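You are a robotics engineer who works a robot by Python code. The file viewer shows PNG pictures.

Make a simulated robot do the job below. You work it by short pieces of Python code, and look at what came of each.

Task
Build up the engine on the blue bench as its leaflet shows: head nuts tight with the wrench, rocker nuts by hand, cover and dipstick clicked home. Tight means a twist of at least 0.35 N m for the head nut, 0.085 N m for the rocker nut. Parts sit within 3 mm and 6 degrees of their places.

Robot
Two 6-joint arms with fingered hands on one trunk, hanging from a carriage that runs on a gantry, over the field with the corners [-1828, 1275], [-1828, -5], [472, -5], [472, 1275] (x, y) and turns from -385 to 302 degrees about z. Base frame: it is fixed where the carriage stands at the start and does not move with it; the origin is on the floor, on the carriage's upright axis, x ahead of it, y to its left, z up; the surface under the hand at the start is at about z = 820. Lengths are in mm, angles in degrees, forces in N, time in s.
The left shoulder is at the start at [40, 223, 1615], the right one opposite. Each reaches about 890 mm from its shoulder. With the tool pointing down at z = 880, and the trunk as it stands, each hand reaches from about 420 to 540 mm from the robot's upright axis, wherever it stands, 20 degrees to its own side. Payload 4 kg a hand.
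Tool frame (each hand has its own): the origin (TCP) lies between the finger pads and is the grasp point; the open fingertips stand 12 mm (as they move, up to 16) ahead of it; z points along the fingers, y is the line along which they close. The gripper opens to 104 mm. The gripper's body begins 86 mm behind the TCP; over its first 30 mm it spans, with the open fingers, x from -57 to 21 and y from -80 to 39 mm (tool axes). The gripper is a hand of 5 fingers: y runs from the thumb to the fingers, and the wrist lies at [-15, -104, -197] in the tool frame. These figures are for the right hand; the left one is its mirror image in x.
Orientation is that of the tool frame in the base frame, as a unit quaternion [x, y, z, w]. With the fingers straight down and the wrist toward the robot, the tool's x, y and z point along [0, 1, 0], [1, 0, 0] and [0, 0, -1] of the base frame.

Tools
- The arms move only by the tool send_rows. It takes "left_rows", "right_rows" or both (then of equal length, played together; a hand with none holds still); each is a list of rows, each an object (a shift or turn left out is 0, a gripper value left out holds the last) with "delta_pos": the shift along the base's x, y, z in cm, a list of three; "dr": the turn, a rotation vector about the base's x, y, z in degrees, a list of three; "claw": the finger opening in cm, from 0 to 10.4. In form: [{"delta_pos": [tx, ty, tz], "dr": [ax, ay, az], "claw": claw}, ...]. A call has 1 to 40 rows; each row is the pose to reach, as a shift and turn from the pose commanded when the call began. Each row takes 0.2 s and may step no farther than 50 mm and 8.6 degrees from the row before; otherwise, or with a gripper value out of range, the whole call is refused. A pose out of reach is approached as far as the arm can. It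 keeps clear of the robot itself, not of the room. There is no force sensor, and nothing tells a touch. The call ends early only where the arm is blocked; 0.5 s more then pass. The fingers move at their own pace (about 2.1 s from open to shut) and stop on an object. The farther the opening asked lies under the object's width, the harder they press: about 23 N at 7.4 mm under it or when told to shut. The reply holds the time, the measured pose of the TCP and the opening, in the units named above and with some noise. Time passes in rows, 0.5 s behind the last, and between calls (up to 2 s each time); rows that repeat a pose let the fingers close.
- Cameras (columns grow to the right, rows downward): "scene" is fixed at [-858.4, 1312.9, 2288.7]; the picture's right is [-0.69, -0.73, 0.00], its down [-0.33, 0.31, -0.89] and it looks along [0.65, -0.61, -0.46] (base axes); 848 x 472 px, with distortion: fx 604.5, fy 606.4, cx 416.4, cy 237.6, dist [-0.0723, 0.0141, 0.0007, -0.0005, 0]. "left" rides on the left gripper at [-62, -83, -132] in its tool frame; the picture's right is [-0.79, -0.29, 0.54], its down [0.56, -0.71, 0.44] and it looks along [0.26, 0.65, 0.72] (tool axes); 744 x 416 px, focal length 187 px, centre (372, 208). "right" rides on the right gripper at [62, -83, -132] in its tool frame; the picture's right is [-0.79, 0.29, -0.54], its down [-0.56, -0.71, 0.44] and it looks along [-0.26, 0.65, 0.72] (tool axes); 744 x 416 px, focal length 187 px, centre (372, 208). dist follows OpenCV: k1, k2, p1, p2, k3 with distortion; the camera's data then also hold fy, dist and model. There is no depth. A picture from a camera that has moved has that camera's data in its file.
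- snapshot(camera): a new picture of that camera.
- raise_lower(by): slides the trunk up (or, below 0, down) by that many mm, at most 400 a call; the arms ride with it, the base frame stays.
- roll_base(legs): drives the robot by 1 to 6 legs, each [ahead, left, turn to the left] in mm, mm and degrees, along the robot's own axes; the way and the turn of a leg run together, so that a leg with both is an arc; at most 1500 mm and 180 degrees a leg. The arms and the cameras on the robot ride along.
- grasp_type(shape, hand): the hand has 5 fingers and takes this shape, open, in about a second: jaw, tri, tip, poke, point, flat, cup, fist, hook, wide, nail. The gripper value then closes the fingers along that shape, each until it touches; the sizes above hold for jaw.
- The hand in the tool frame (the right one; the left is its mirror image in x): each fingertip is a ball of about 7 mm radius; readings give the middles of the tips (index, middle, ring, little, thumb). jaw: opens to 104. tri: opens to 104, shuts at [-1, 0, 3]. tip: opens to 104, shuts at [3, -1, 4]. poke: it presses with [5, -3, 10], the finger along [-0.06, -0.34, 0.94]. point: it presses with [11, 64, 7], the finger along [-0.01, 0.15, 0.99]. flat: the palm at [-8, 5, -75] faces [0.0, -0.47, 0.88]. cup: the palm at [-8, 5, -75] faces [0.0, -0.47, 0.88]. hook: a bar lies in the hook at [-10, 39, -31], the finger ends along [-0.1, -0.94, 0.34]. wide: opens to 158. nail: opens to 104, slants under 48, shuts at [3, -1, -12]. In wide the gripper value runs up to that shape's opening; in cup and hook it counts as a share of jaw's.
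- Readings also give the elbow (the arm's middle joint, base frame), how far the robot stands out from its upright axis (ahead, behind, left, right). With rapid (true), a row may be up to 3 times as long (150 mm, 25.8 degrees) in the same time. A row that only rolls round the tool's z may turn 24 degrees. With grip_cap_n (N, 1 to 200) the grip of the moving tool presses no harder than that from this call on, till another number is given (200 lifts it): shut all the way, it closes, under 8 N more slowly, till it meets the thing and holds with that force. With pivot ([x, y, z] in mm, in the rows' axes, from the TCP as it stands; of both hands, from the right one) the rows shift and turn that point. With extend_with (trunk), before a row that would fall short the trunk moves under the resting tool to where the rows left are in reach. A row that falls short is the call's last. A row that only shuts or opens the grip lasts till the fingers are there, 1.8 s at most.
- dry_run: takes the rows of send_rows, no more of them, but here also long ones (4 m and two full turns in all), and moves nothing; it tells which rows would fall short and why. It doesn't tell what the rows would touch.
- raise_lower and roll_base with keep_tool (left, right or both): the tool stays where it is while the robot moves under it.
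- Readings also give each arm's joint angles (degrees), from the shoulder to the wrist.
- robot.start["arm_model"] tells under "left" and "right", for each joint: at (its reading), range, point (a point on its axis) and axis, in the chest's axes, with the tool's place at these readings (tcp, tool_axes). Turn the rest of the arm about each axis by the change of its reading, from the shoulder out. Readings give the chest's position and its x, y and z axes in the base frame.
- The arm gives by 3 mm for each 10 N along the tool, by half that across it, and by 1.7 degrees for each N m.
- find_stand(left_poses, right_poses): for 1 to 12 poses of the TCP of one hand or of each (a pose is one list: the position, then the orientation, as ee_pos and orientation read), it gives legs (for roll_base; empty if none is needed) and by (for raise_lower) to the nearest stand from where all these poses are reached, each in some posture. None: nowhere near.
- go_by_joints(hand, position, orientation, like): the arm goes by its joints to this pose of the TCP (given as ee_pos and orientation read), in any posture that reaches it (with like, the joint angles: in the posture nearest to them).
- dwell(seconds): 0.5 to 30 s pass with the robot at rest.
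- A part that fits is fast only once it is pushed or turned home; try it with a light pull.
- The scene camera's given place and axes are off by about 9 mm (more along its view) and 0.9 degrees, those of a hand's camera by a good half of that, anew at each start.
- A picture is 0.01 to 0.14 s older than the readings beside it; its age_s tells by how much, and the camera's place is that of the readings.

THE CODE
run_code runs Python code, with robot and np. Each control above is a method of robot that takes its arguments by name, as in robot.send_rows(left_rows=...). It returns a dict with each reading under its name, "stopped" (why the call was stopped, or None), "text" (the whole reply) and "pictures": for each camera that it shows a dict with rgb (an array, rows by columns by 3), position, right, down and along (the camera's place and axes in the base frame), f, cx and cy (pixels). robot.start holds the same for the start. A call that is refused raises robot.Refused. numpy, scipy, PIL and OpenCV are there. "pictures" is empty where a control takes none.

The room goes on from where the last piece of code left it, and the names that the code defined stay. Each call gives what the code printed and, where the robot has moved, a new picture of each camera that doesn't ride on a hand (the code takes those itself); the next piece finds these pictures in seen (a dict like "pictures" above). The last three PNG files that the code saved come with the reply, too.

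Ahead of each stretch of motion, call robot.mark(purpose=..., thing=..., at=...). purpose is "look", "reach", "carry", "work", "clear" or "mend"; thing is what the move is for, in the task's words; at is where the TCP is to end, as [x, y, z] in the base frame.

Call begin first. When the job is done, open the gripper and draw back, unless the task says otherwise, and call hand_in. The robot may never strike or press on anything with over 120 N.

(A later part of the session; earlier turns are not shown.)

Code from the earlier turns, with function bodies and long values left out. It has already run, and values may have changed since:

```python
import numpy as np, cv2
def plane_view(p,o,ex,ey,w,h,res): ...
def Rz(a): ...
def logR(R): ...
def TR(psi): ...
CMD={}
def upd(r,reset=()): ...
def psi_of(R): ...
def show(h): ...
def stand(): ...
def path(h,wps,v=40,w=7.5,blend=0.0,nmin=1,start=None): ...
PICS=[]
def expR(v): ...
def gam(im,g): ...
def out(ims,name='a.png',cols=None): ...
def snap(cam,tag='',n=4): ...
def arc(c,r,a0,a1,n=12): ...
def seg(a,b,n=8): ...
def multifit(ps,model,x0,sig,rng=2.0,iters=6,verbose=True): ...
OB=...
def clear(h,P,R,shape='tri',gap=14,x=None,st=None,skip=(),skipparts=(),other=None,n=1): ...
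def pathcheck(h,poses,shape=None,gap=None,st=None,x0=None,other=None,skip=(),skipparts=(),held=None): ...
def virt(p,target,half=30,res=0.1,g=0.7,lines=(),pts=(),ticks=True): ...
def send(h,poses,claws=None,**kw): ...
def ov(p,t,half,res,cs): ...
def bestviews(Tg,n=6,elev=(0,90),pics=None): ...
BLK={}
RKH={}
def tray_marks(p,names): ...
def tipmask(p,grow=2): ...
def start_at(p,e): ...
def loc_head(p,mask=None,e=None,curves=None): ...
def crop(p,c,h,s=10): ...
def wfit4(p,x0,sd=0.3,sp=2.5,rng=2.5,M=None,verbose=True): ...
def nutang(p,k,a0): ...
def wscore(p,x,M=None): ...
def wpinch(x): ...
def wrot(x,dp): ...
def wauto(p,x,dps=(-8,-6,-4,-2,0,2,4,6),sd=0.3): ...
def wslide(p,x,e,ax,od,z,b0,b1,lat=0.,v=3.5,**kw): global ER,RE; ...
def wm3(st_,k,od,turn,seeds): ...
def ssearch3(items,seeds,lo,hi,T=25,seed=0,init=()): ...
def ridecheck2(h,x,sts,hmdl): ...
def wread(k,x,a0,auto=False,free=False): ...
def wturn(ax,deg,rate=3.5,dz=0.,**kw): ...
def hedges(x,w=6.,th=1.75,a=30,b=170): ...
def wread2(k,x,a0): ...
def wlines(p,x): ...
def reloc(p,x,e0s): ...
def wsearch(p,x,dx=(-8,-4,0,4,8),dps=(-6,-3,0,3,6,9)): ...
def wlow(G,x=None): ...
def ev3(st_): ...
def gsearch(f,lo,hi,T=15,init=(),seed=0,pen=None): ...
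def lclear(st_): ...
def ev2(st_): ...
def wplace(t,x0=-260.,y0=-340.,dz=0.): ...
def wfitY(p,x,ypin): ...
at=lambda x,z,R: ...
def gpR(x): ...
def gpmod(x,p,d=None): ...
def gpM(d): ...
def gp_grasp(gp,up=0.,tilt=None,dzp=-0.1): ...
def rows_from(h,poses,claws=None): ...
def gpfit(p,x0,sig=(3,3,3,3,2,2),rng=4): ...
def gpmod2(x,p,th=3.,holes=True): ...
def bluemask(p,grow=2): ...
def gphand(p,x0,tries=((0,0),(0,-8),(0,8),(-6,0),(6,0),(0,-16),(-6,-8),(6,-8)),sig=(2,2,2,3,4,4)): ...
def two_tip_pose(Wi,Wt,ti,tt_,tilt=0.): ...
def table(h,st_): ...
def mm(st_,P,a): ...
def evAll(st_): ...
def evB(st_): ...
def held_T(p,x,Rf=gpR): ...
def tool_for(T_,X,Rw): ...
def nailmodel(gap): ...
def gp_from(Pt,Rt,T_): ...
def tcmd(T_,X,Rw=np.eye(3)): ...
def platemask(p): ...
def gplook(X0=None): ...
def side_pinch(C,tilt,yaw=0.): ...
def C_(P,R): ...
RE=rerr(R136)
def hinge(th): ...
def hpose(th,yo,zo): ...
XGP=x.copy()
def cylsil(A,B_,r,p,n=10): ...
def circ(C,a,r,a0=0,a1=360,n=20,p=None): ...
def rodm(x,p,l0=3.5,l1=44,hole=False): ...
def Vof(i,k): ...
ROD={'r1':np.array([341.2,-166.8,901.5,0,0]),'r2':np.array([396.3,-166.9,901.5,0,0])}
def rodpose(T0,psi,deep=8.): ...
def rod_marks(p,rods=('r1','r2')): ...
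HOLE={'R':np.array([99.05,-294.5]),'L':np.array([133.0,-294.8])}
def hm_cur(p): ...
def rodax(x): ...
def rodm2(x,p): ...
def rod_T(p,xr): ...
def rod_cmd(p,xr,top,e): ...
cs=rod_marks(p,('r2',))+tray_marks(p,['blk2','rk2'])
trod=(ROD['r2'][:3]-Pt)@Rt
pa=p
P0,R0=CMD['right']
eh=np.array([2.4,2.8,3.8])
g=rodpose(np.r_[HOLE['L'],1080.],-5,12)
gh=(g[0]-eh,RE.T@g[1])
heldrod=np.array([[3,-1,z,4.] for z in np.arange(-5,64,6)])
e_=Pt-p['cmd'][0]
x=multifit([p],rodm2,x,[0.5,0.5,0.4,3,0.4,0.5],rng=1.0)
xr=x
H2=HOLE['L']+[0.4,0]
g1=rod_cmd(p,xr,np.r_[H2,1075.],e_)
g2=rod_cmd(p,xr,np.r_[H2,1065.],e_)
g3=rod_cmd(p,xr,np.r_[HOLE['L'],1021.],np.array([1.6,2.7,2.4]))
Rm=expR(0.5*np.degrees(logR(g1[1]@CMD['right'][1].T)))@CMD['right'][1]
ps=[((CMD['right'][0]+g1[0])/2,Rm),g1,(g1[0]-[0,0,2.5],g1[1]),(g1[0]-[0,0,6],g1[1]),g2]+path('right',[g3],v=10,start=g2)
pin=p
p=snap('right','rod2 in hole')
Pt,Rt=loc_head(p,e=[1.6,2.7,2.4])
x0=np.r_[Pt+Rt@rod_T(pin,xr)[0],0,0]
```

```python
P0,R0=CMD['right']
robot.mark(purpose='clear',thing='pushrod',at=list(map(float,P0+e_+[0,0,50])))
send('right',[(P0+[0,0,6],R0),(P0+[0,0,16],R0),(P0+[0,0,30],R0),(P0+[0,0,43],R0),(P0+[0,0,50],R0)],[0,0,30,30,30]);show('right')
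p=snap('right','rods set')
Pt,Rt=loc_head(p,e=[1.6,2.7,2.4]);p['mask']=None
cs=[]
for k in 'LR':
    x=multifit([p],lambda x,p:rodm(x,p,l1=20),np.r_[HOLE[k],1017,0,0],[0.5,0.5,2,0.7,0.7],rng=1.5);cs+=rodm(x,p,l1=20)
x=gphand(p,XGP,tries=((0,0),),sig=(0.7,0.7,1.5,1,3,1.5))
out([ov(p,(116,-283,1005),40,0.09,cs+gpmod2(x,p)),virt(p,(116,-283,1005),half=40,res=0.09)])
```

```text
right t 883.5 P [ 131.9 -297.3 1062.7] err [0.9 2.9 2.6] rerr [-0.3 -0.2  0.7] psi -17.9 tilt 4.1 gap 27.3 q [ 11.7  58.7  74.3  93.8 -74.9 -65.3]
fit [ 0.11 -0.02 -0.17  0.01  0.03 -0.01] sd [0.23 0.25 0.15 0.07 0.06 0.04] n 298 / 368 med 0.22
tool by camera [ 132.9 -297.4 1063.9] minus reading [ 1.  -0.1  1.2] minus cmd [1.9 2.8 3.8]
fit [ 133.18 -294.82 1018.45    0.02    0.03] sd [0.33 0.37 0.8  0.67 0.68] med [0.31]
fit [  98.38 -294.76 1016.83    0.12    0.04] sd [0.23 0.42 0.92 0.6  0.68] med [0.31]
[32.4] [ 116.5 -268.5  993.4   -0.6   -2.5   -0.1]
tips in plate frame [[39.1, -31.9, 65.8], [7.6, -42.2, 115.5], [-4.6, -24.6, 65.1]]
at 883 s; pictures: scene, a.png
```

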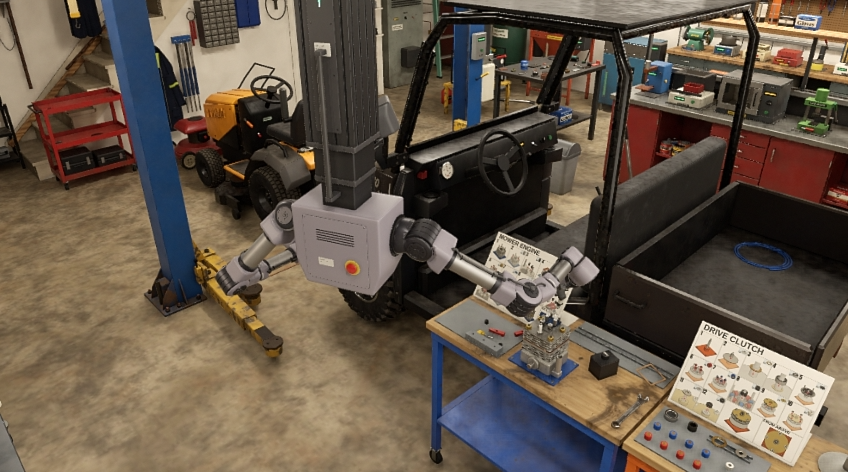

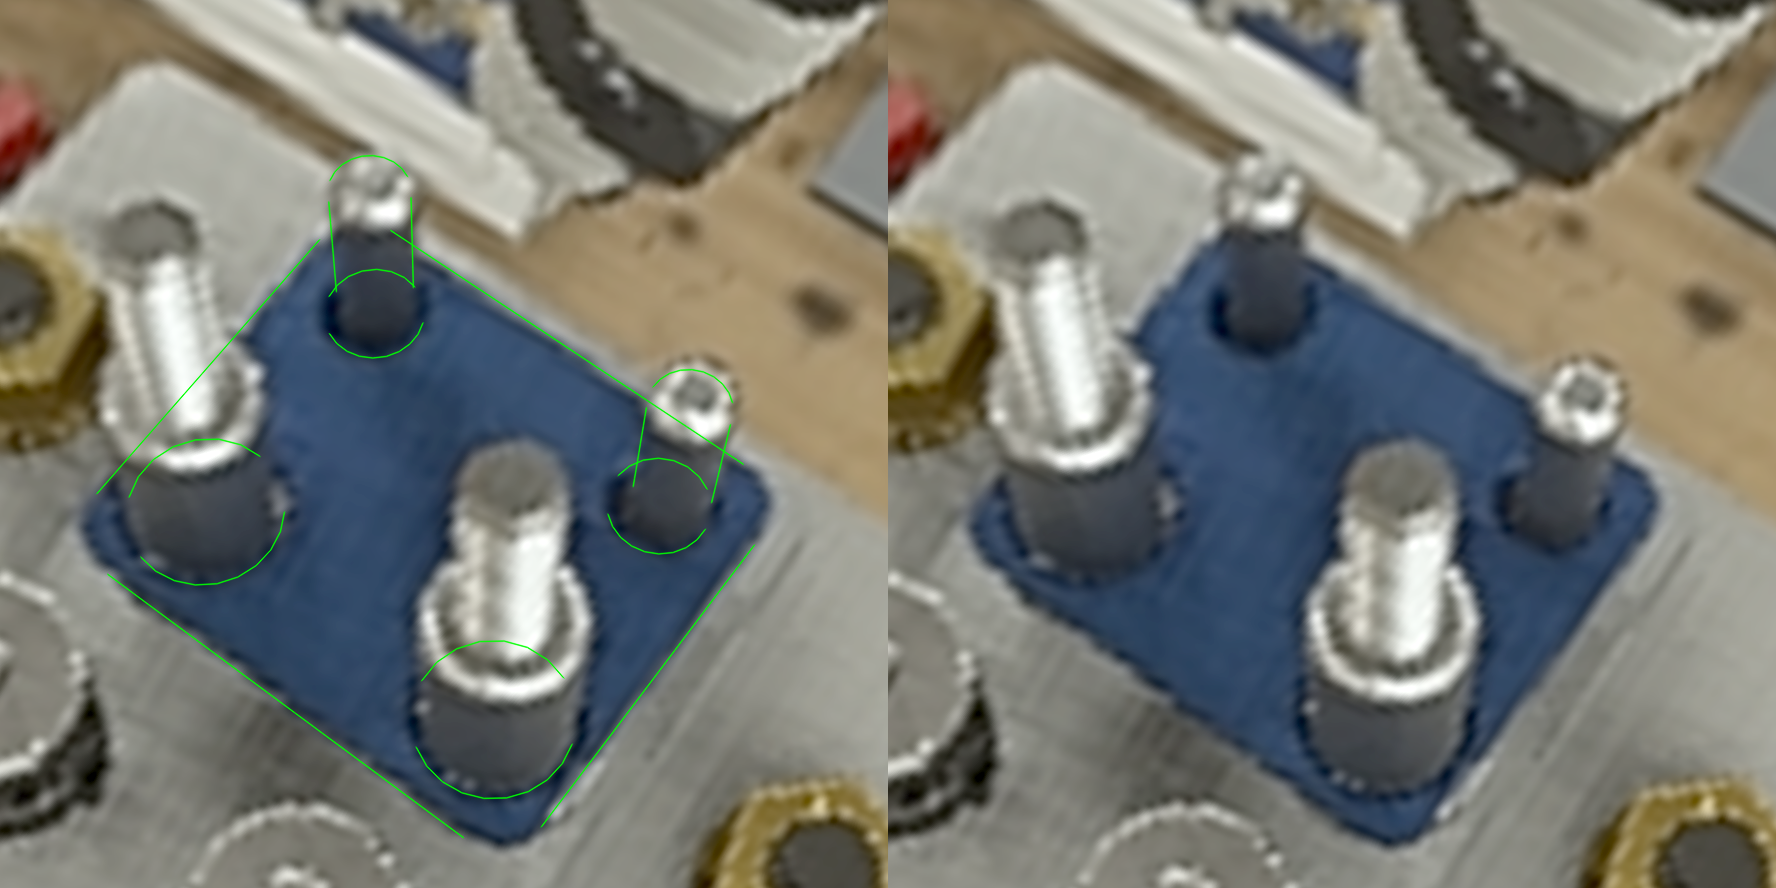

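```python
OB.pop('r2',None);OB['rodL']=('c',np.r_[HOLE['L'],1005.],np.array([4.,13]),None)
byid={q_['id']:q_ for q_ in PICS if 'id' in q_}
print(RKH,BLK)
print(bestviews((349,-257,835),n=25));print(bestviews((276,-327,835),n=25))
def ortho(q_,C,z,half=45,res=0.15):
    im=gam(plane_view(q_,[C[0]-half,C[1]+half,z],[1,0,0],[0,-1,0],2*half,2*half,res),0.8).copy()
    for a in range(-40,41,10):
        u=int((a+half)/res);cv2.line(im,(u,0),(u,8),(255,255,0),1);cv2.putText(im,str(int(C[0]+a)),(u-12,20),0,0.35,(255,255,0),1);cv2.line(im,(0,u),(8,u),(255,255,0),1);cv2.putText(im,str(int(C[1]-a)),(10,u+4),0,0.35,(255,255,0),1)
    return im
out([ortho(byid[i],(350,-260),839.2) for i in (183,12,236)]+[ortho(byid[i],(280,-330),839.4) for i in (12,13,251)],cols=3)
```

```text
{'rk1': array([ 349.4, -257.2,  839.2,    4.4]), 'rk2': array([ 276. , -327.4,  839.4,    4.4])} {'blk1': array([ 422.9, -280.6,  840.9,   52.4,   14. ,    4.3]), 'blk2': array([ 284.5, -201.2,  841. ,   22.1,   14.2,    4.3])}
[(130, 12, 66, -119), (148, 11, 69, -117), (155, 183, 79, 25), (155, 184, 79, 25), (160, 13, 71, -117), (169, 182, 81, 26), (170, 140, 46, 29), (170, 189, 48, 55), (170, 190, 48, 55), (171, 141, 46, 29), (181, 8, 58, 52), (181, 10, 58, 52), (184, 139, 49, 29), (185, 188, 51, 55), (194, 249, 79, 167), (201, 250, 77, 152), (206, 248, 75, 145), (214, 7, 80, 34), (221, 247, 69, 138), (225, 260, 64, 114), (229, 261, 64, 115), (232, 237, 64, 136), (233, 236, 64, 136), (233, 259, 62, 114), (235, 241, 63, 136)]
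[(105, 12, 72, 21), (124, 11, 74, 19), (136, 13, 75, 19), (213, 140, 32, 35), (213, 141, 32, 35), (217, 7, 60, 41), (226, 139, 35, 35), (229, 8, 39, 48), (229, 10, 39, 48), (237, 251, 73, 66), (239, 252, 74, 68), (241, 249, 71, 71), (249, 250, 68, 78), (272, 320, 38, 76), (272, 321, 38, 76), (284, 133, 84, -176), (285, 34, 26, 165), (286, 37, 26, 165), (286, 39, 26, 165), (286, 41, 26, 165), (288, 297, 61, 122), (293, 267, 42, -163), (293, 315, 39, 87), (293, 319, 42, 76), (294, 131, 84, 175)]
at 883 s; pictures: a.png
```

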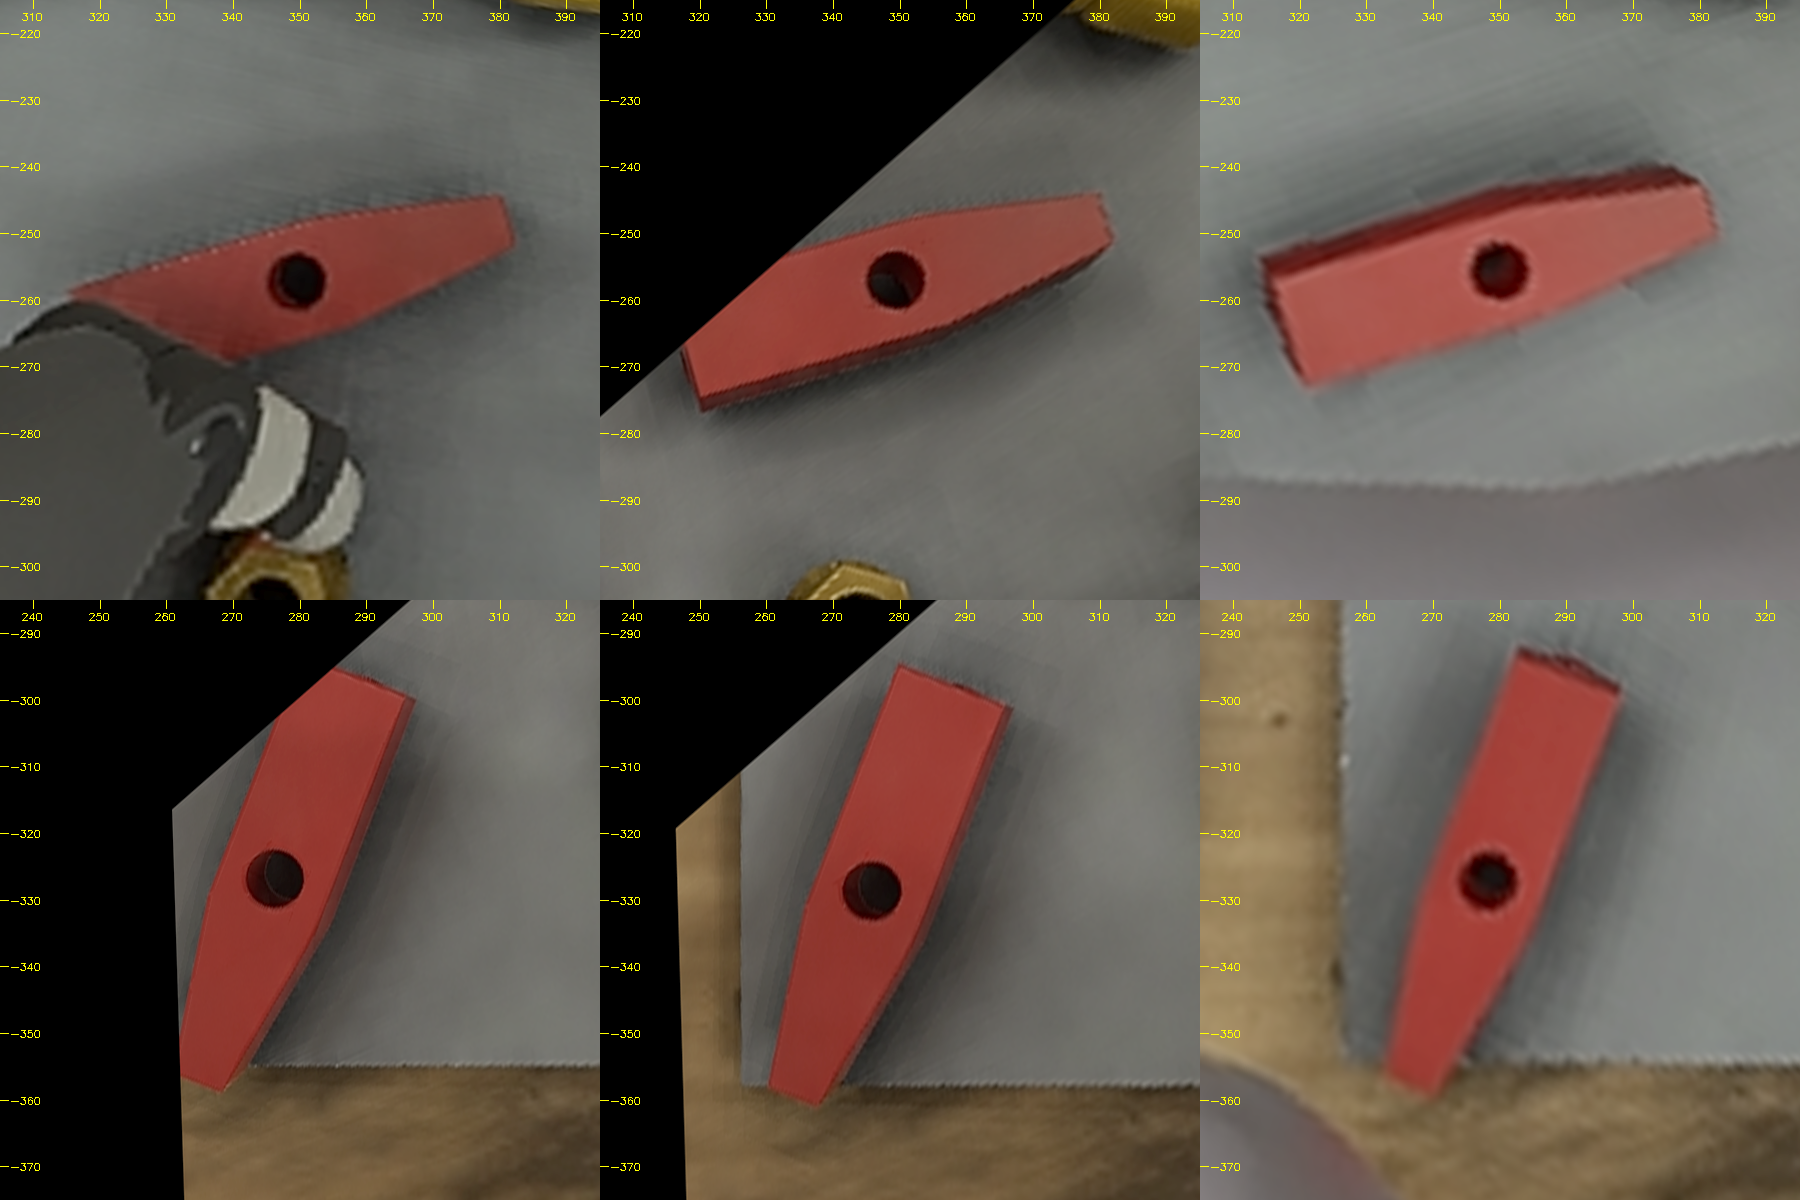

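```python
for q_ in PICS:
    if q_.get('cam')=='right' and 'tips' in q_ and q_['tips'][1,2]>-10 and q_['tips'][2,2]<-20: print(q_['id'],q_['tips'][[0,1,4]].tolist())
stn=stand()
TSK={'rk1':((340,-260,837),-74),'rk1up':((340,-260,900),-74),'pl1':((133,-278,1035),0),'pl1hi':((133,-278,1065),0),'rk2':((280,-318,837),-21),'rk2up':((280,-318,900),-21),'pl2':((99,-278,1035),-180),'pl2hi':((99,-278,1065),-180)}
for k,(P,a) in TSK.items(): print(k,mm(stn,P,a))
for k,P in (('blk1',(423,-280.6,842)),('blk2',(284.5,-201,842)),('nL',(133,-268.6,1045)),('nR',(99,-268.6,1045))): print(k,[(a,round(float(mm(stn,P,a)[0]))) for a in range(-180,31,15)])
```

```text
213 [[7.6, 20.7, 4.2], [-10.6, 21.2, 4.7], [0.5, -22.7, 2.8]]
214 [[6.4, 7.7, 2.6], [-9.9, 9.3, 2.7], [0.3, -15.3, 2.5]]
215 [[6.4, 11.2, 4.4], [-9.6, 11.3, 3.5], [1.1, -15.5, 1.8]]
216 [[6.6, 6.1, 2.3], [-9.7, 4.7, 1.4], [1.9, -8.1, 0.8]]
222 [[10.4, 57.3, 3.5], [-10.4, 54.0, 3.4], [0.3, -59.2, 2.4]]
223 [[6.8, 18.9, 4.4], [-9.3, 18.4, 3.9], [0.2, -19.8, 2.8]]
224 [[6.1, 9.2, 3.4], [-10.6, 9.7, 2.5], [1.1, -6.2, 0.8]]
225 [[5.9, 6.8, 2.3], [-10.5, 6.7, 2.3], [-0.3, -2.4, -0.1]]
226 [[5.9, 6.8, 2.3], [-10.5, 6.7, 2.3], [-0.3, -2.4, -0.1]]
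228 [[5.7, 6.2, 4.1], [-10.1, 6.9, 1.7], [-0.1, -4.8, 1.9]]
229 [[5.7, 10.8, 2.6], [-10.1, 10.1, 3.2], [-0.2, -8.4, 0.3]]
230 [[5.7, 10.9, 4.3], [-10.5, 7.0, 4.5], [-0.2, -12.8, 3.3]]
231 [[5.7, 10.9, 4.3], [-10.5, 7.0, 4.5], [-0.2, -12.8, 3.3]]
232 [[6.1, 8.4, 3.2], [-9.7, 6.0, 4.5], [0.6, -9.2, 2.4]]
233 [[6.1, 8.4, 3.2], [-10.5, 5.1, 2.9], [0.6, -9.2, 2.4]]
234 [[5.8, 6.8, 2.2], [-10.8, 4.7, 3.9], [0.6, -9.2, 2.4]]
235 [[5.8, 6.8, 2.2], [-10.8, 4.7, 3.9], [0.6, -9.2, 2.4]]
236 [[6.3, 5.2, 2.7], [-10.3, 2.8, 3.1], [0.8, -3.8, 0.6]]
237 [[6.3, 5.2, 2.7], [-10.3, 2.8, 3.1], [0.8, -3.8, 0.6]]
238 [[6.3, 5.2, 2.7], [-10.3, 2.8, 3.1], [1.0, -5.0, 2.0]]
239 [[6.3, 5.2, 2.7], [-10.3, 2.8, 3.1], [1.2, -5.7, 2.3]]
240 [[6.2, 5.1, 1.9], [-10.2, 1.8, 2.1], [1.2, -5.7, 2.3]]
241 [[6.3, 5.9, 2.7], [-9.7, 4.0, 2.6], [1.2, -5.7, 2.3]]
242 [[6.3, 5.9, 2.7], [-9.7, 4.0, 2.6], [1.2, -5.7, 2.3]]
243 [[6.1, 6.4, 1.9], [-9.7, 4.0, 3.8], [-0.3, -6.9, 1.8]]
244 [[6.1, 6.4, 1.9], [-9.7, 4.0, 3.8], [-0.3, -6.9, 1.8]]
245 [[5.6, 5.2, 3.7], [-9.9, 3.0, 4.4], [0.5, -6.3, 1.7]]
246 [[5.6, 5.2, 3.7], [-9.9, 3.0, 4.4], [0.5, -6.3, 1.7]]
247 [[5.6, 5.2, 3.7], [-9.9, 3.0, 4.4], [0.5, -6.3, 1.7]]
248 [[5.6, 5.2, 3.7], [-9.9, 3.0, 4.4], [0.5, -6.3, 1.7]]
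249 [[5.6, 5.2, 3.7], [-9.9, 3.0, 4.4], [0.5, -6.3, 1.7]]
250 [[5.6, 5.2, 3.7], [-9.9, 3.0, 4.4], [0.5, -6.3, 1.7]]
251 [[5.6, 5.2, 3.7], [-9.9, 3.0, 4.4], [0.5, -6.3, 1.7]]
252 [[5.9, 5.8, 3.0], [-9.4, 4.2, 3.5], [0.5, -6.3, 1.7]]
253 [[5.9, 5.8, 3.0], [-9.4, 4.2, 3.5], [1.3, -5.8, 2.1]]
254 [[5.6, 4.8, 2.4], [-9.4, 4.2, 3.5], [-1.1, -6.6, 2.4]]
255 [[5.6, 4.8, 2.4], [-9.4, 4.2, 3.5], [1.4, -6.1, 3.3]]
256 [[5.9, 6.7, 2.7], [-9.4, 4.2, 3.5], [0.3, -5.7, 1.8]]
257 [[5.9, 6.7, 2.7], [-9.4, 4.2, 3.5], [1.3, -5.4, 2.8]]
258 [[6.5, 4.7, 2.5], [-9.7, 2.9, 4.2], [1.5, -6.5, 3.4]]
259 [[6.5, 4.7, 2.5], [-9.7, 2.9, 4.2], [1.5, -6.5, 3.4]]
260 [[6.5, 4.7, 2.5], [-9.7, 2.9, 4.2], [1.5, -6.5, 3.4]]
261 [[6.4, 5.4, 3.3], [-9.7, 2.9, 4.2], [1.5, -6.5, 3.4]]
262 [[6.4, 5.4, 3.3], [-9.8, 4.1, 4.7], [0.1, -7.3, 3.1]]
263 [[6.7, 6.2, 4.1], [-9.8, 4.1, 4.7], [1.3, -7.4, 3.4]]
264 [[6.7, 6.2, 4.1], [-9.8, 4.1, 4.7], [1.3, -7.4, 3.4]]
265 [[6.6, 4.6, 3.1], [-9.8, 4.1, 4.7], [-0.9, -5.6, 2.6]]
266 [[6.6, 4.6, 3.1], [-9.8, 4.1, 4.7], [1.8, -5.9, 2.7]]
267 [[5.8, 4.6, 3.1], [-9.8, 3.2, 4.6], [1.8, -5.9, 2.7]]
268 [[5.8, 4.6, 3.1], [-10.7, 3.4, 5.1], [1.8, -5.9, 2.7]]
269 [[5.7, 4.3, 2.5], [-9.8, 2.5, 4.7], [1.8, -5.9, 2.7]]
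270 [[5.4, 4.2, 1.8], [-9.8, 2.5, 4.7], [-0.3, -5.6, 3.5]]
271 [[5.7, 4.4, 2.6], [-9.7, 0.2, 2.8], [1.3, -3.0, 2.4]]
272 [[6.7, 4.3, 4.7], [-9.7, 0.2, 2.8], [0.8, -2.7, 1.7]]
275 [[6.7, 4.3, 4.7], [-9.7, 0.2, 2.8], [0.8, -2.7, 1.7]]
276 [[6.2, 7.8, 4.0], [-10.1, 2.4, 3.0], [1.3, -5.5, 2.1]]
277 [[6.9, 17.0, 4.2], [-10.1, 16.8, 4.0], [-1.1, -16.5, 3.1]]
278 [[7.3, 15.1, 2.9], [-9.6, 14.4, 5.0], [0.4, -2.0, 2.0]]
279 [[6.8, 16.1, 4.9], [-10.0, 13.1, 4.0], [1.6, -2.3, 2.0]]
280 [[6.2, 14.7, 2.8], [-10.9, 12.1, 4.2], [0.0, -3.7, 2.4]]
281 [[6.2, 14.7, 2.8], [-9.9, 12.2, 3.5], [0.2, -3.7, 2.3]]
282 [[7.5, 26.9, 4.5], [-10.8, 23.4, 4.5], [-0.4, -20.8, 2.8]]
283 [[7.1, 22.1, 3.2], [-9.8, 22.2, 3.9], [0.4, -21.7, 3.1]]
284 [[9.9, 36.3, 3.9], [-9.9, 36.4, 4.0], [-0.2, -37.3, 3.1]]
285 [[9.0, 34.9, 3.9], [-9.6, 34.0, 4.0], [0.5, -35.0, 2.6]]
286 [[8.0, 23.9, 3.7], [-9.5, 23.7, 3.9], [-0.1, -29.3, 3.0]]
287 [[9.2, 32.7, 3.9], [-9.1, 32.9, 3.5], [-0.3, -36.3, 2.9]]
288 [[8.2, 31.7, 4.1], [-9.8, 31.2, 4.7], [2.5, -31.2, 2.9]]
rk1 (np.float64(20.570182269513424), array([  6.4,   9.1,  71.3,   4.7, -41.2,   7.3]))
rk1up (np.float64(22.310970182623898), array([  3.9,  10.8,  85.8,   5.5, -53.1,   8.9]))
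pl1 (np.float64(24.113447302479855), array([ 18. ,  52.4,  68.2,  85.7, -89.3, -82.1]))
pl1hi (np.float64(25.20878722350062), array([ 17. ,  55.7,  72.6,  89.1, -89.8, -78.4]))
rk2 (np.float64(-1.830624794981362), array([ 27.4,  23.9,  43.6,  59.6, -61.4, -78. ]))
rk2up (np.float64(17.14411853477897), array([ 25.8,  27.2,  54.3,  59. , -67.5, -69.7]))
pl2 (np.float64(7.700726550619535), array([  17.1,   29.6,   79.3,   -8.2, -107.3,  100.4]))
pl2hi (np.float64(3.324881800716426), array([  17.9,   31.2,   83.1,   -7.1, -111.7,   99. ]))
blk1 [(-180, -8), (-165, -28), (-150, 0), (-135, 5), (-120, 6), (-105, 8), (-90, 10), (-75, 12), (-60, 15), (-45, 18), (-30, 18), (-15, 13), (0, 0), (15, -5), (30, -9)]
blk2 [(-180, 12), (-165, 12), (-150, 13), (-135, 14), (-120, 16), (-105, 19), (-90, 22), (-75, 26), (-60, 30), (-45, 32), (-30, 30), (-15, 27), (0, 24), (15, 19), (30, 14)]
nL [(-180, 3), (-165, 10), (-150, 17), (-135, 26), (-120, 36), (-105, 37), (-90, 38), (-75, 28), (-60, 22), (-45, 28), (-30, 35), (-15, 31), (0, 27), (15, 14), (30, 3)]
nR [(-180, 5), (-165, 12), (-150, 20), (-135, 30), (-120, 40), (-105, 39), (-90, 29), (-75, 9), (-60, 4), (-45, 24), (-30, 32), (-15, 28), (0, 23), (15, 12), (30, 2)]
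at 883 s; pictures: none, as the robot has not moved
```

```python
for dz in (-60,-40,-20,0,30,60,90):
    s_=(stn[0],stn[1],stn[2],stn[3]+dz);print(dz,{k:round(float(mm(s_,P,a)[0])) for k,(P,a) in TSK.items()})
def ftask(s_):
    r=[mm(s_,P,a) for k,(P,a) in TSK.items() if k in('rk1','pl1hi','pl1','rk2','pl2hi')];return [a for a,_ in r],[b for _,b in r]
res=gsearch(ftask,[300,200,-90,1400],[470,420,-40,1560],T=20,init=[stn])
```

```text
-60 {'rk1': 22, 'rk1up': 24, 'pl1': 25, 'pl1hi': 24, 'rk2': 17, 'rk2up': 25, 'pl2': -1, 'pl2hi': -5}
-40 {'rk1': 22, 'rk1up': 24, 'pl1': 25, 'pl1hi': 24, 'rk2': 13, 'rk2up': 23, 'pl2': 2, 'pl2hi': -2}
-20 {'rk1': 21, 'rk1up': 23, 'pl1': 25, 'pl1hi': 25, 'rk2': 6, 'rk2up': 20, 'pl2': 5, 'pl2hi': 1}
0 {'rk1': 21, 'rk1up': 22, 'pl1': 24, 'pl1hi': 25, 'rk2': -2, 'rk2up': 17, 'pl2': 8, 'pl2hi': 3}
30 {'rk1': 20, 'rk1up': 21, 'pl1': 21, 'pl1hi': 24, 'rk2': -6, 'rk2up': 11, 'pl2': 12, 'pl2hi': 8}
60 {'rk1': 16, 'rk1up': 21, 'pl1': 18, 'pl1hi': 21, 'rk2': -10, 'rk2up': -1, 'pl2': 17, 'pl2hi': 12}
90 {'rk1': 7, 'rk1up': 20, 'pl1': 13, 'pl1hi': 18, 'rk2': -14, 'rk2up': -6, 'pl2': 22, 'pl2hi': 17}
823 9.9 [ 470.  200.  -71. 1560.] [10. 34. 37. 10. 10.] [[-6, 0, 65, -6, -22, 8], [-11, 53, 88, 91, -70, -83], [-14, 59, 93, 96, -67, -80], [17, 17, 40, 64, -51, -92], [-6, 23, 99, -12, -105, 107]]
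823 9.8 [ 470.  200.  -71. 1560.] [10. 34. 37. 10. 10.] [[-6, 0, 65, -6, -22, 8], [-11, 53, 88, 91, -70, -83], [-14, 59, 93, 96, -67, -80], [17, 17, 40, 64, -51, -92], [-6, 23, 99, -12, -105, 107]]
at 883 s; pictures: none, as the robot has not moved
```

```python
RD_=np.array([8.5,33.,6.,4.,33.,10.5])  # half width, back, taper start, nose half width, nose, thickness
def rkm(x,p,D=None,bottom=False):
    w,Lb,yt,wn,Ln,th=RD_ if D is None else D;R=gpR(x);cs=[]
    for s in (-1,1):
        cs+=[seg((s*w,-Lb+1.5,0),(s*w,yt-1,0),12),seg((s*(w+(wn-w)*0.05),yt+1.3,0),(s*(wn+(w-wn)*0.05),Ln-1.3,0),9)]
    cs+=[seg((-w+1.5,-Lb,0),(w-1.5,-Lb,0),6),seg((-wn+1,Ln,0),(wn-1,Ln,0),4),arc((0,0,0),4.35,0,360,20)]
    if bottom:
        c=(p['position']-x[:3])@R;s=np.sign(c[0]);cs+=[seg((s*w,-Lb+16,-th),(s*w,yt-1,-th),8),seg((s*w,yt,-th),(s*(wn+1),Ln-6,-th),6)]
    return [(x[:3]+c@R.T,0) for c in cs]
RK={}
ims=[]
for k,x0,ids in (('rk1',[349.4,-257.2,839.2,-73.7,0,0],(183,12,140,189)),('rk2',[276,-327.4,839.4,159,0,0],(12,11))):
    for i in ids:
        q_=byid[i];q_['mask']=None
        f=lambda y,p:rkm(np.r_[y[:2],x0[2],y[2],0,0],p,np.r_[y[3:8],10.5])
        y=multifit([q_],f,np.r_[x0[:2],x0[3],RD_[:5]],[1,1,2,0.4,1,2,0.4,1],rng=1.6)
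        ims.append(ov(q_,x0[:3],40,0.14,f(y,q_)))
out(ims,cols=3)
out([virt(byid[i],c,half=42,res=0.1) for i,c in ((320,(276,-327,833)),(320,(349,-257,833)))],'b.png')
```

```text
fit [ 349.45 -257.21  -74.02    8.46   33.37    6.73    3.65   33.23] sd [0.09 0.05 0.2  0.09 0.32 0.99 0.18 0.19] med [0.15]
fit [ 349.29 -257.    -73.84    8.5    32.93    5.74    3.79   33.18] sd [0.06 0.04 0.17 0.06 0.11 0.83 0.15 0.19] med [0.12]
fit [ 349.71 -257.29  -73.48    8.43   32.56    5.76    3.97   33.29] sd [0.08 0.05 0.14 0.06 0.14 0.83 0.12 0.15] med [0.14]
fit [ 349.41 -257.16  -73.81    8.38   33.      6.76    4.06   33.02] sd [0.07 0.06 0.25 0.1  1.   0.96 0.14 0.13] med [0.12]
fit [ 276.14 -326.69  159.02    8.44   32.34    5.99    4.01   32.74] sd [0.02 0.04 0.07 0.02 0.09 0.35 0.08 0.12] med [0.15]
fit [ 275.96 -327.3   158.96    8.49   32.6     6.15    3.92   33.  ] sd [0.02 0.05 0.06 0.02 0.12 0.37 0.06 0.12] med [0.14]
at 883 s; pictures: a.png, b.png
```

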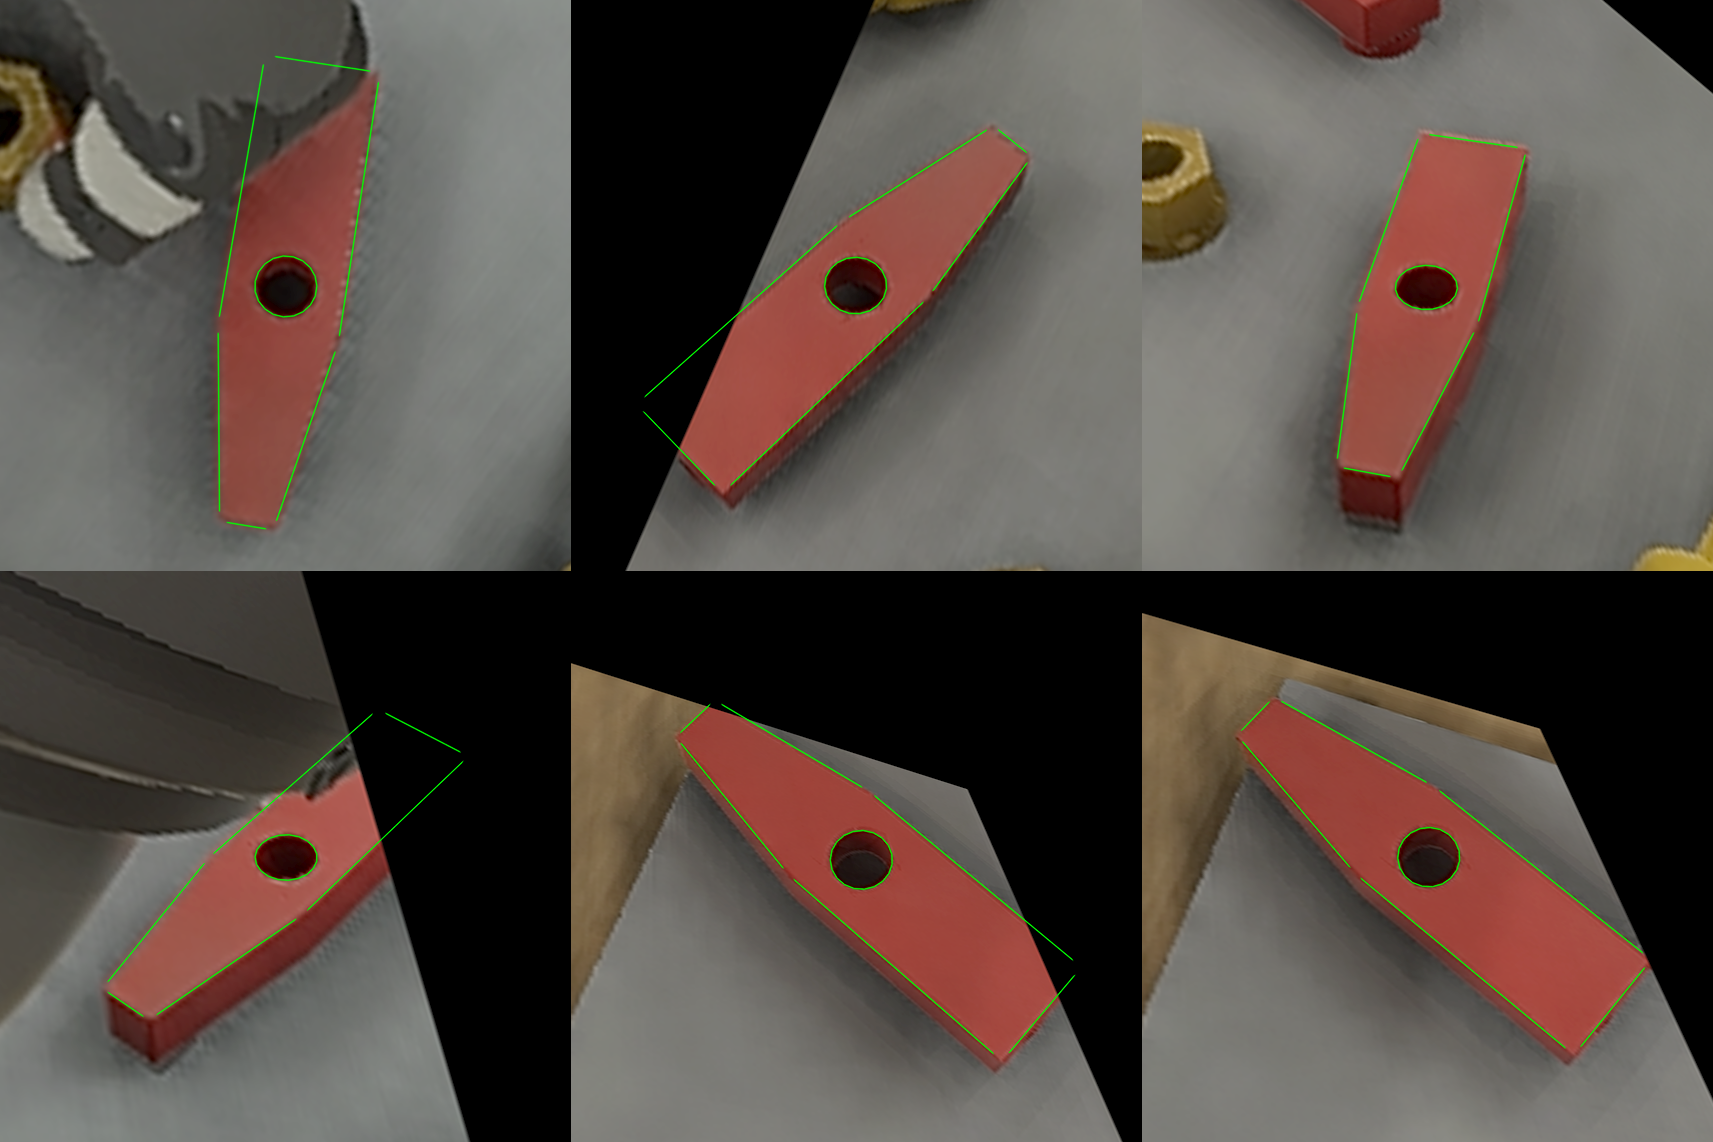

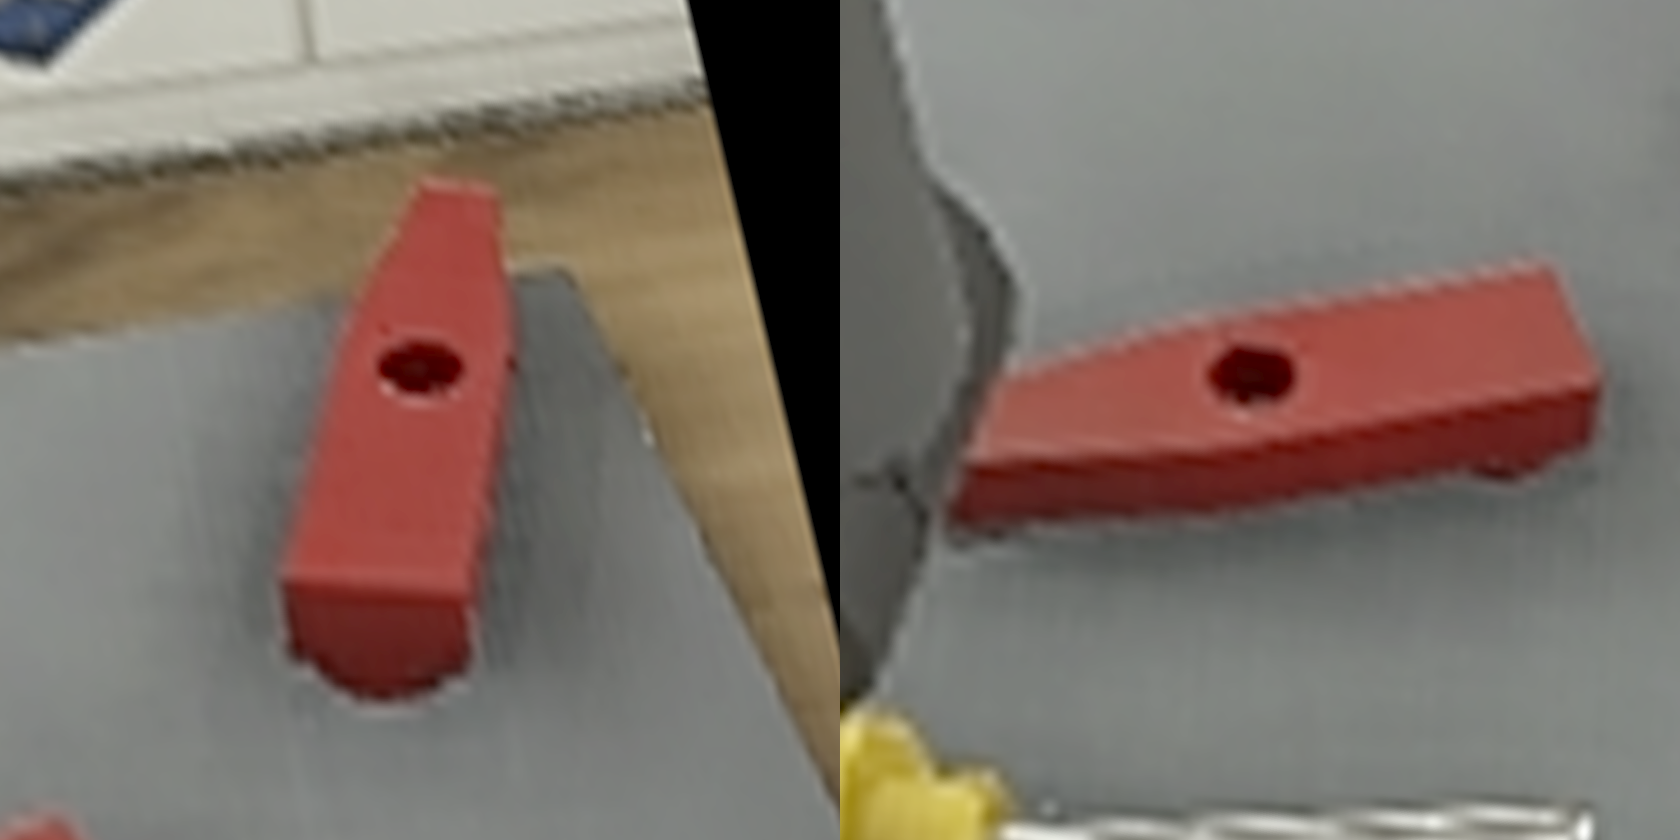

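```python
RK={'rk1':np.array([349.4,-257.2,839.2,-73.8,0,0]),'rk2':np.array([276.05,-327.2,839.4,159.,0,0])}
for k,x in RK.items(): OB[k]=('b',x[:3]-[0,0,7],np.array([8.5,33,7.]),Rz(x[3]))
GT=np.array([-0.6,-0.2,3.3])
def rkpose(x,yc,flip=False,zc=-5.2):
    R=gpR(x)@TR(-180 if flip else 0);return x[:3]+gpR(x)@[0,yc,zc]-R@GT,R
g=rkpose(RK['rk1'],-10);print(g[0],psi_of(g[1]),clear('right',*g,'tri',30,n=4))
e_=np.array([2.,2.5,3.6]);P0,R0=CMD['right']
hov=C_(g[0]+[0,0,30],g[1])
ps=path('right',[(P0+[90,15,4],Rz(-15)@R0),(hov[0]+[-12,0,70],hov[1]),hov],v=45,blend=25)
c=pathcheck('right',ps,'tri',60);print(c)
assert c['margin']>5 and c['jump']<25 and c['clear'][0]>5
robot.mark(purpose='reach',thing='rocker',at=list(map(float,g[0])))
upd(robot.grasp_type(shape='tri',hand='right'))
send('right',ps,[32]*len(ps));show('right')
p=snap('right','rk1 hover');start_at(p,e_);print(p['tips'])
cs=rkm(RK['rk1'],p)+tray_marks(p,['blk1','blk2'])+rkm(RK['rk2'],p)
Pt,Rt=loc_head(p,curves=cs)
out([ov(p,RK['rk1'][:3],55,0.12,cs)])
```

```text
[ 340.4 -260.   837.3] -73.79999999999998 [(2.3, 'tray', 'indextip'), (5.3, 'rk1', 'thumbtip'), (5.3, 'table', 'indextip'), (22.4, 'dip', 'thumb')]
{'margin': 21.4, 'clear': (12.9, 'rstudL', 'thumbtip', 0), 'jump': 16, 'n': 11, 'x': array([  5.6,   9.9,  77.3,   4.9, -46.7,   8.4])}
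right t 887.1 P [ 340.3 -259.9  868.3] err [1.9 2.6 4.6] rerr [-0.1  0.4  0.8] psi -73.7 tilt 0.5 gap 31.6 q [  4.9   9.7  78.7   4.8 -47.2   7.7]
[[  8.1  23.2   4. ]
 [-10.8  23.    3.6]
 [-25.8  -6.  -54.3]
 [-42.1 -10.2 -60.8]
 [ -0.1 -24.6   3.3]]
fit [ 0.07 -0.04  0.01  0.01  0.01 -0.02] sd [0.31 0.28 0.18 0.09 0.08 0.05] n 149 / 153 med 0.12
tool by camera [ 340.7 -259.9  866.8] minus reading [ 0.4  0.  -1.5] minus cmd [2.2 2.6 3.1]
at 887 s; pictures: scene, a.png
```

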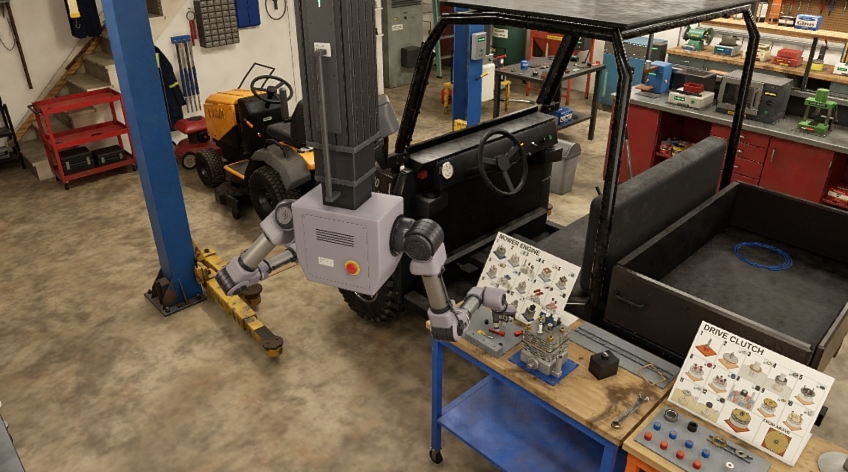

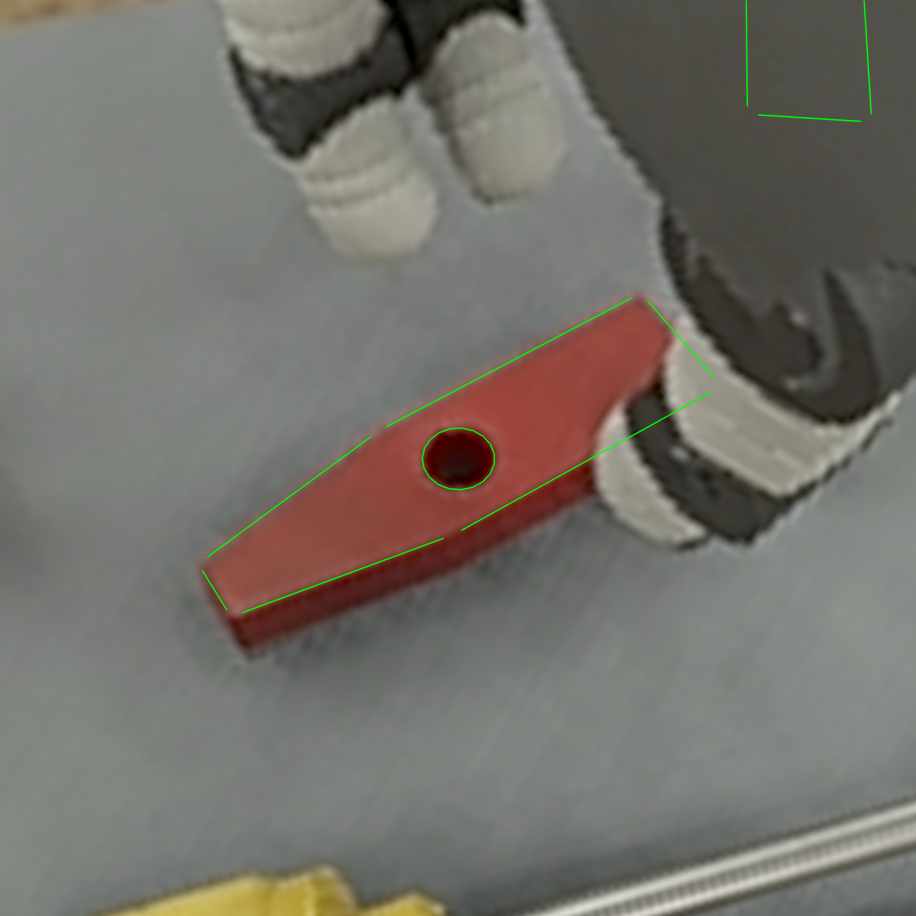

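```python
e_=np.array([2.2,2.6,3.2])
g=rkpose(RK['rk1'],-10,zc=-5.3)
ps=path('right',[C_(*g)],v=14)
send('right',ps,[28]*len(ps))
send('right',[CMD['right']]*2,[0,0],grip_cap_n=6);show('right')
p=snap('right','rk1 grip');start_at(p,e_);print(p['tips'])
Pt,Rt=loc_head(p,curves=tray_marks(p,['blk1','blk2'])+rkm(RK['rk2'],p)+[(arc(np.r_[ROD[k][:2],847],4.9,0,360,20),0) for k in ROD])
p['mask']=tipmask(p)
x=multifit([p],rkm,RK['rk1'],[1.5,1.5,0.3,2,0.7,1],rng=2.5,verbose=False);x=multifit([p],rkm,x,[1.5,1.5,0.3,2,0.7,1],rng=1.2)
TK=held_T(p,x);print(TK[0],((Pt+p['tips'][[0,1,4]]@Rt.T-x[:3])@gpR(x)).round(1))
out([ov(p,RK['rk1'][:3],45,0.1,rkm(x,p))])
```

```text
right t 889.2 P [ 339.8 -260.9  839.6] err [1.6 1.7 5.6] rerr [-0.3  0.1  0.8] psi -73.7 tilt 0.2 gap 11.1 q [  6.4   9.   71.5   4.5 -41.3   7. ]
[[  6.7  12.2   3.3]
 [ -9.3  13.4   4. ]
 [-25.8  -6.  -54.3]
 [-42.2 -10.  -62.5]
 [ -0.3 -16.8   2.8]]
fit [ 0.7  -0.14  0.12  0.06  0.15 -0.1 ] sd [0.18 0.2  0.15 0.08 0.06 0.03] n 134 / 152 med 0.18
tool by camera [ 340.8 -262.1  838.6] minus reading [ 1.  -1.2 -1. ] minus cmd [2.5 0.5 4.6]
fit [ 349.65 -257.2   839.17  -73.4    -0.05    0.75] sd [0.23 0.31 0.3  0.76 0.68 0.86] med [0.11]
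[ 9.9 -2.2 -0.7] [[ 14.4  -3.4  -3.8]
 [ 15.5 -19.4  -4.3]
 [-14.6 -10.1  -3.5]]
at 889 s; pictures: scene, a.png
```

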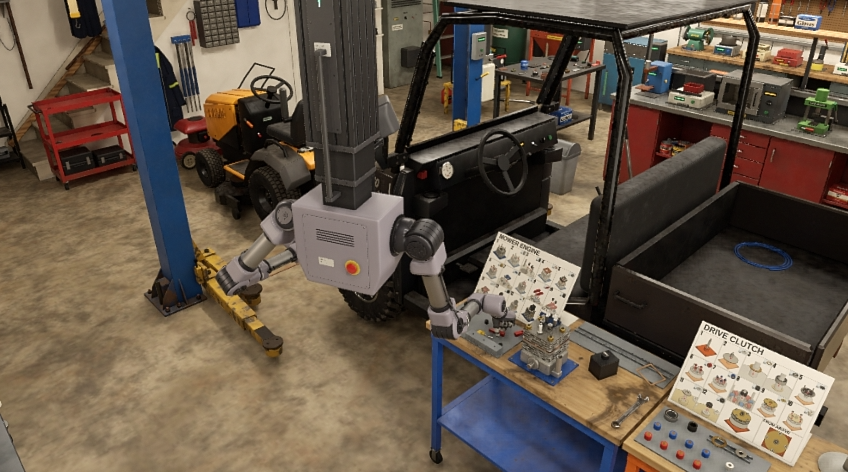

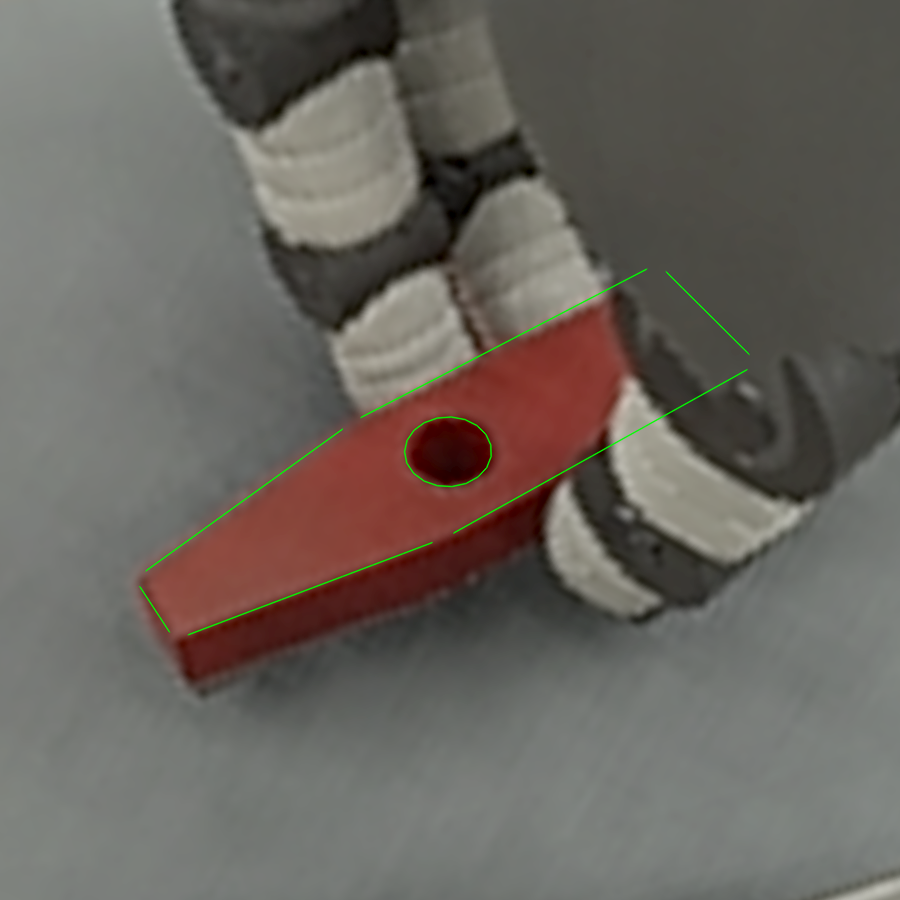

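```python
STUD={'L':np.array([133.1,-268.6]),'R':np.array([99.1,-268.6])}
OB.pop('rk1')
P0,R0=CMD['right'];e_=np.array([2.0,3.0,3.2])
gh=tcmd(TK,np.r_[STUD['L'],1058.5]);print(gh[0],psi_of(gh[1]))
heldrk=np.array([np.r_[TK[0]+TK[1]@[0,y,-7],8.5] for y in np.arange(-27,28,6)])
ps=path('right',[(P0+[0,0,25],R0)],v=12)[:-1]
ps=ps+path('right',[(P0+[0,0,60],Rz(5)@R0),(np.array([255,-268,1050.]),Rz(-18)@gh[1]),(gh[0]+[45,0,14],gh[1]),(gh[0]+[0,0,10],gh[1]),gh],v=32,blend=10,start=ps[-1])
c=pathcheck('right',ps[2:],'tri',17,held=heldrk);print(c)
assert c['margin']>5 and c['jump']<25
robot.mark(purpose='carry',thing='rocker',at=list(map(float,gh[0]+e_-[0,0,27])))
send('right',ps);show('right')
p=snap('right','rk1 over stud');print(p['tips'])
Pt,Rt=loc_head(p,e=e_);e_=Pt-p['cmd'][0]
x0=gp_from(Pt,Rt,TK);print(x0);p['mask']=tipmask(p)
x=multifit([p],rkm,x0,[1.5,1.5,0.7,2,3,3],rng=2.5,verbose=False);x=multifit([p],rkm,x,[1.5,1.5,0.7,2,3,3],rng=1.2)
out([ov(p,(133,-266,1045),45,0.1,rkm(x,p,bottom=True)+hm_cur(p)),virt(p,(133,-266,1045),half=45,res=0.1)])
```

```text
[ 133.2 -281.5 1054.7] -1.2342005458197673
{'margin': 21.2, 'clear': (-3.8, 'rstudL', 'held', 14), 'jump': 11, 'n': 15, 'x': array([ 17.4,  54.6,  70.8,  88.4, -88.6, -79.2])}
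right t 893.1 P [ 134.  -278.4 1057.3] err [0.8 3.1 2.6] rerr [-0.   0.1  0.4] psi -0.8 tilt 0.6 gap 13.7 q [ 16.4  55.3  72.2  89.3 -88.2 -78.8]
[[  7.   12.8   4.9]
 [ -9.3  13.4   4. ]
 [-27.4  -4.4 -65.3]
 [-42.7  -8.  -70.3]
 [  0.2 -15.    2.3]]
Traceback (most recent call last):
  File "code525", line 15, in hm_cur
    cs=[c for c in _hm2(p)]
                   ~~~~^^^
  File "code285", line 5, in hm_cur
    cs=_hm_old(p)
  File "code242", line 6, in hm_cur
    if any(np.linalg.norm(m[:2]-STUD[k][:2])<9 and abs(m[2]-ZH)<2 for k in COVERED): continue
       ~~~^^^^^^^^^^^^^^^^^^^^^^^^^^^^^^^^^^^^^^^^^^^^^^^^^^^^^^^^^^^^^^^^^^^^^^^^^
  File "code242", line 6, in <genexpr>
    if any(np.linalg.norm(m[:2]-STUD[k][:2])<9 and abs(m[2]-ZH)<2 for k in COVERED): continue
                                ~~~~^^^
KeyError: 'FL'
at 893 s; pictures: scene
```

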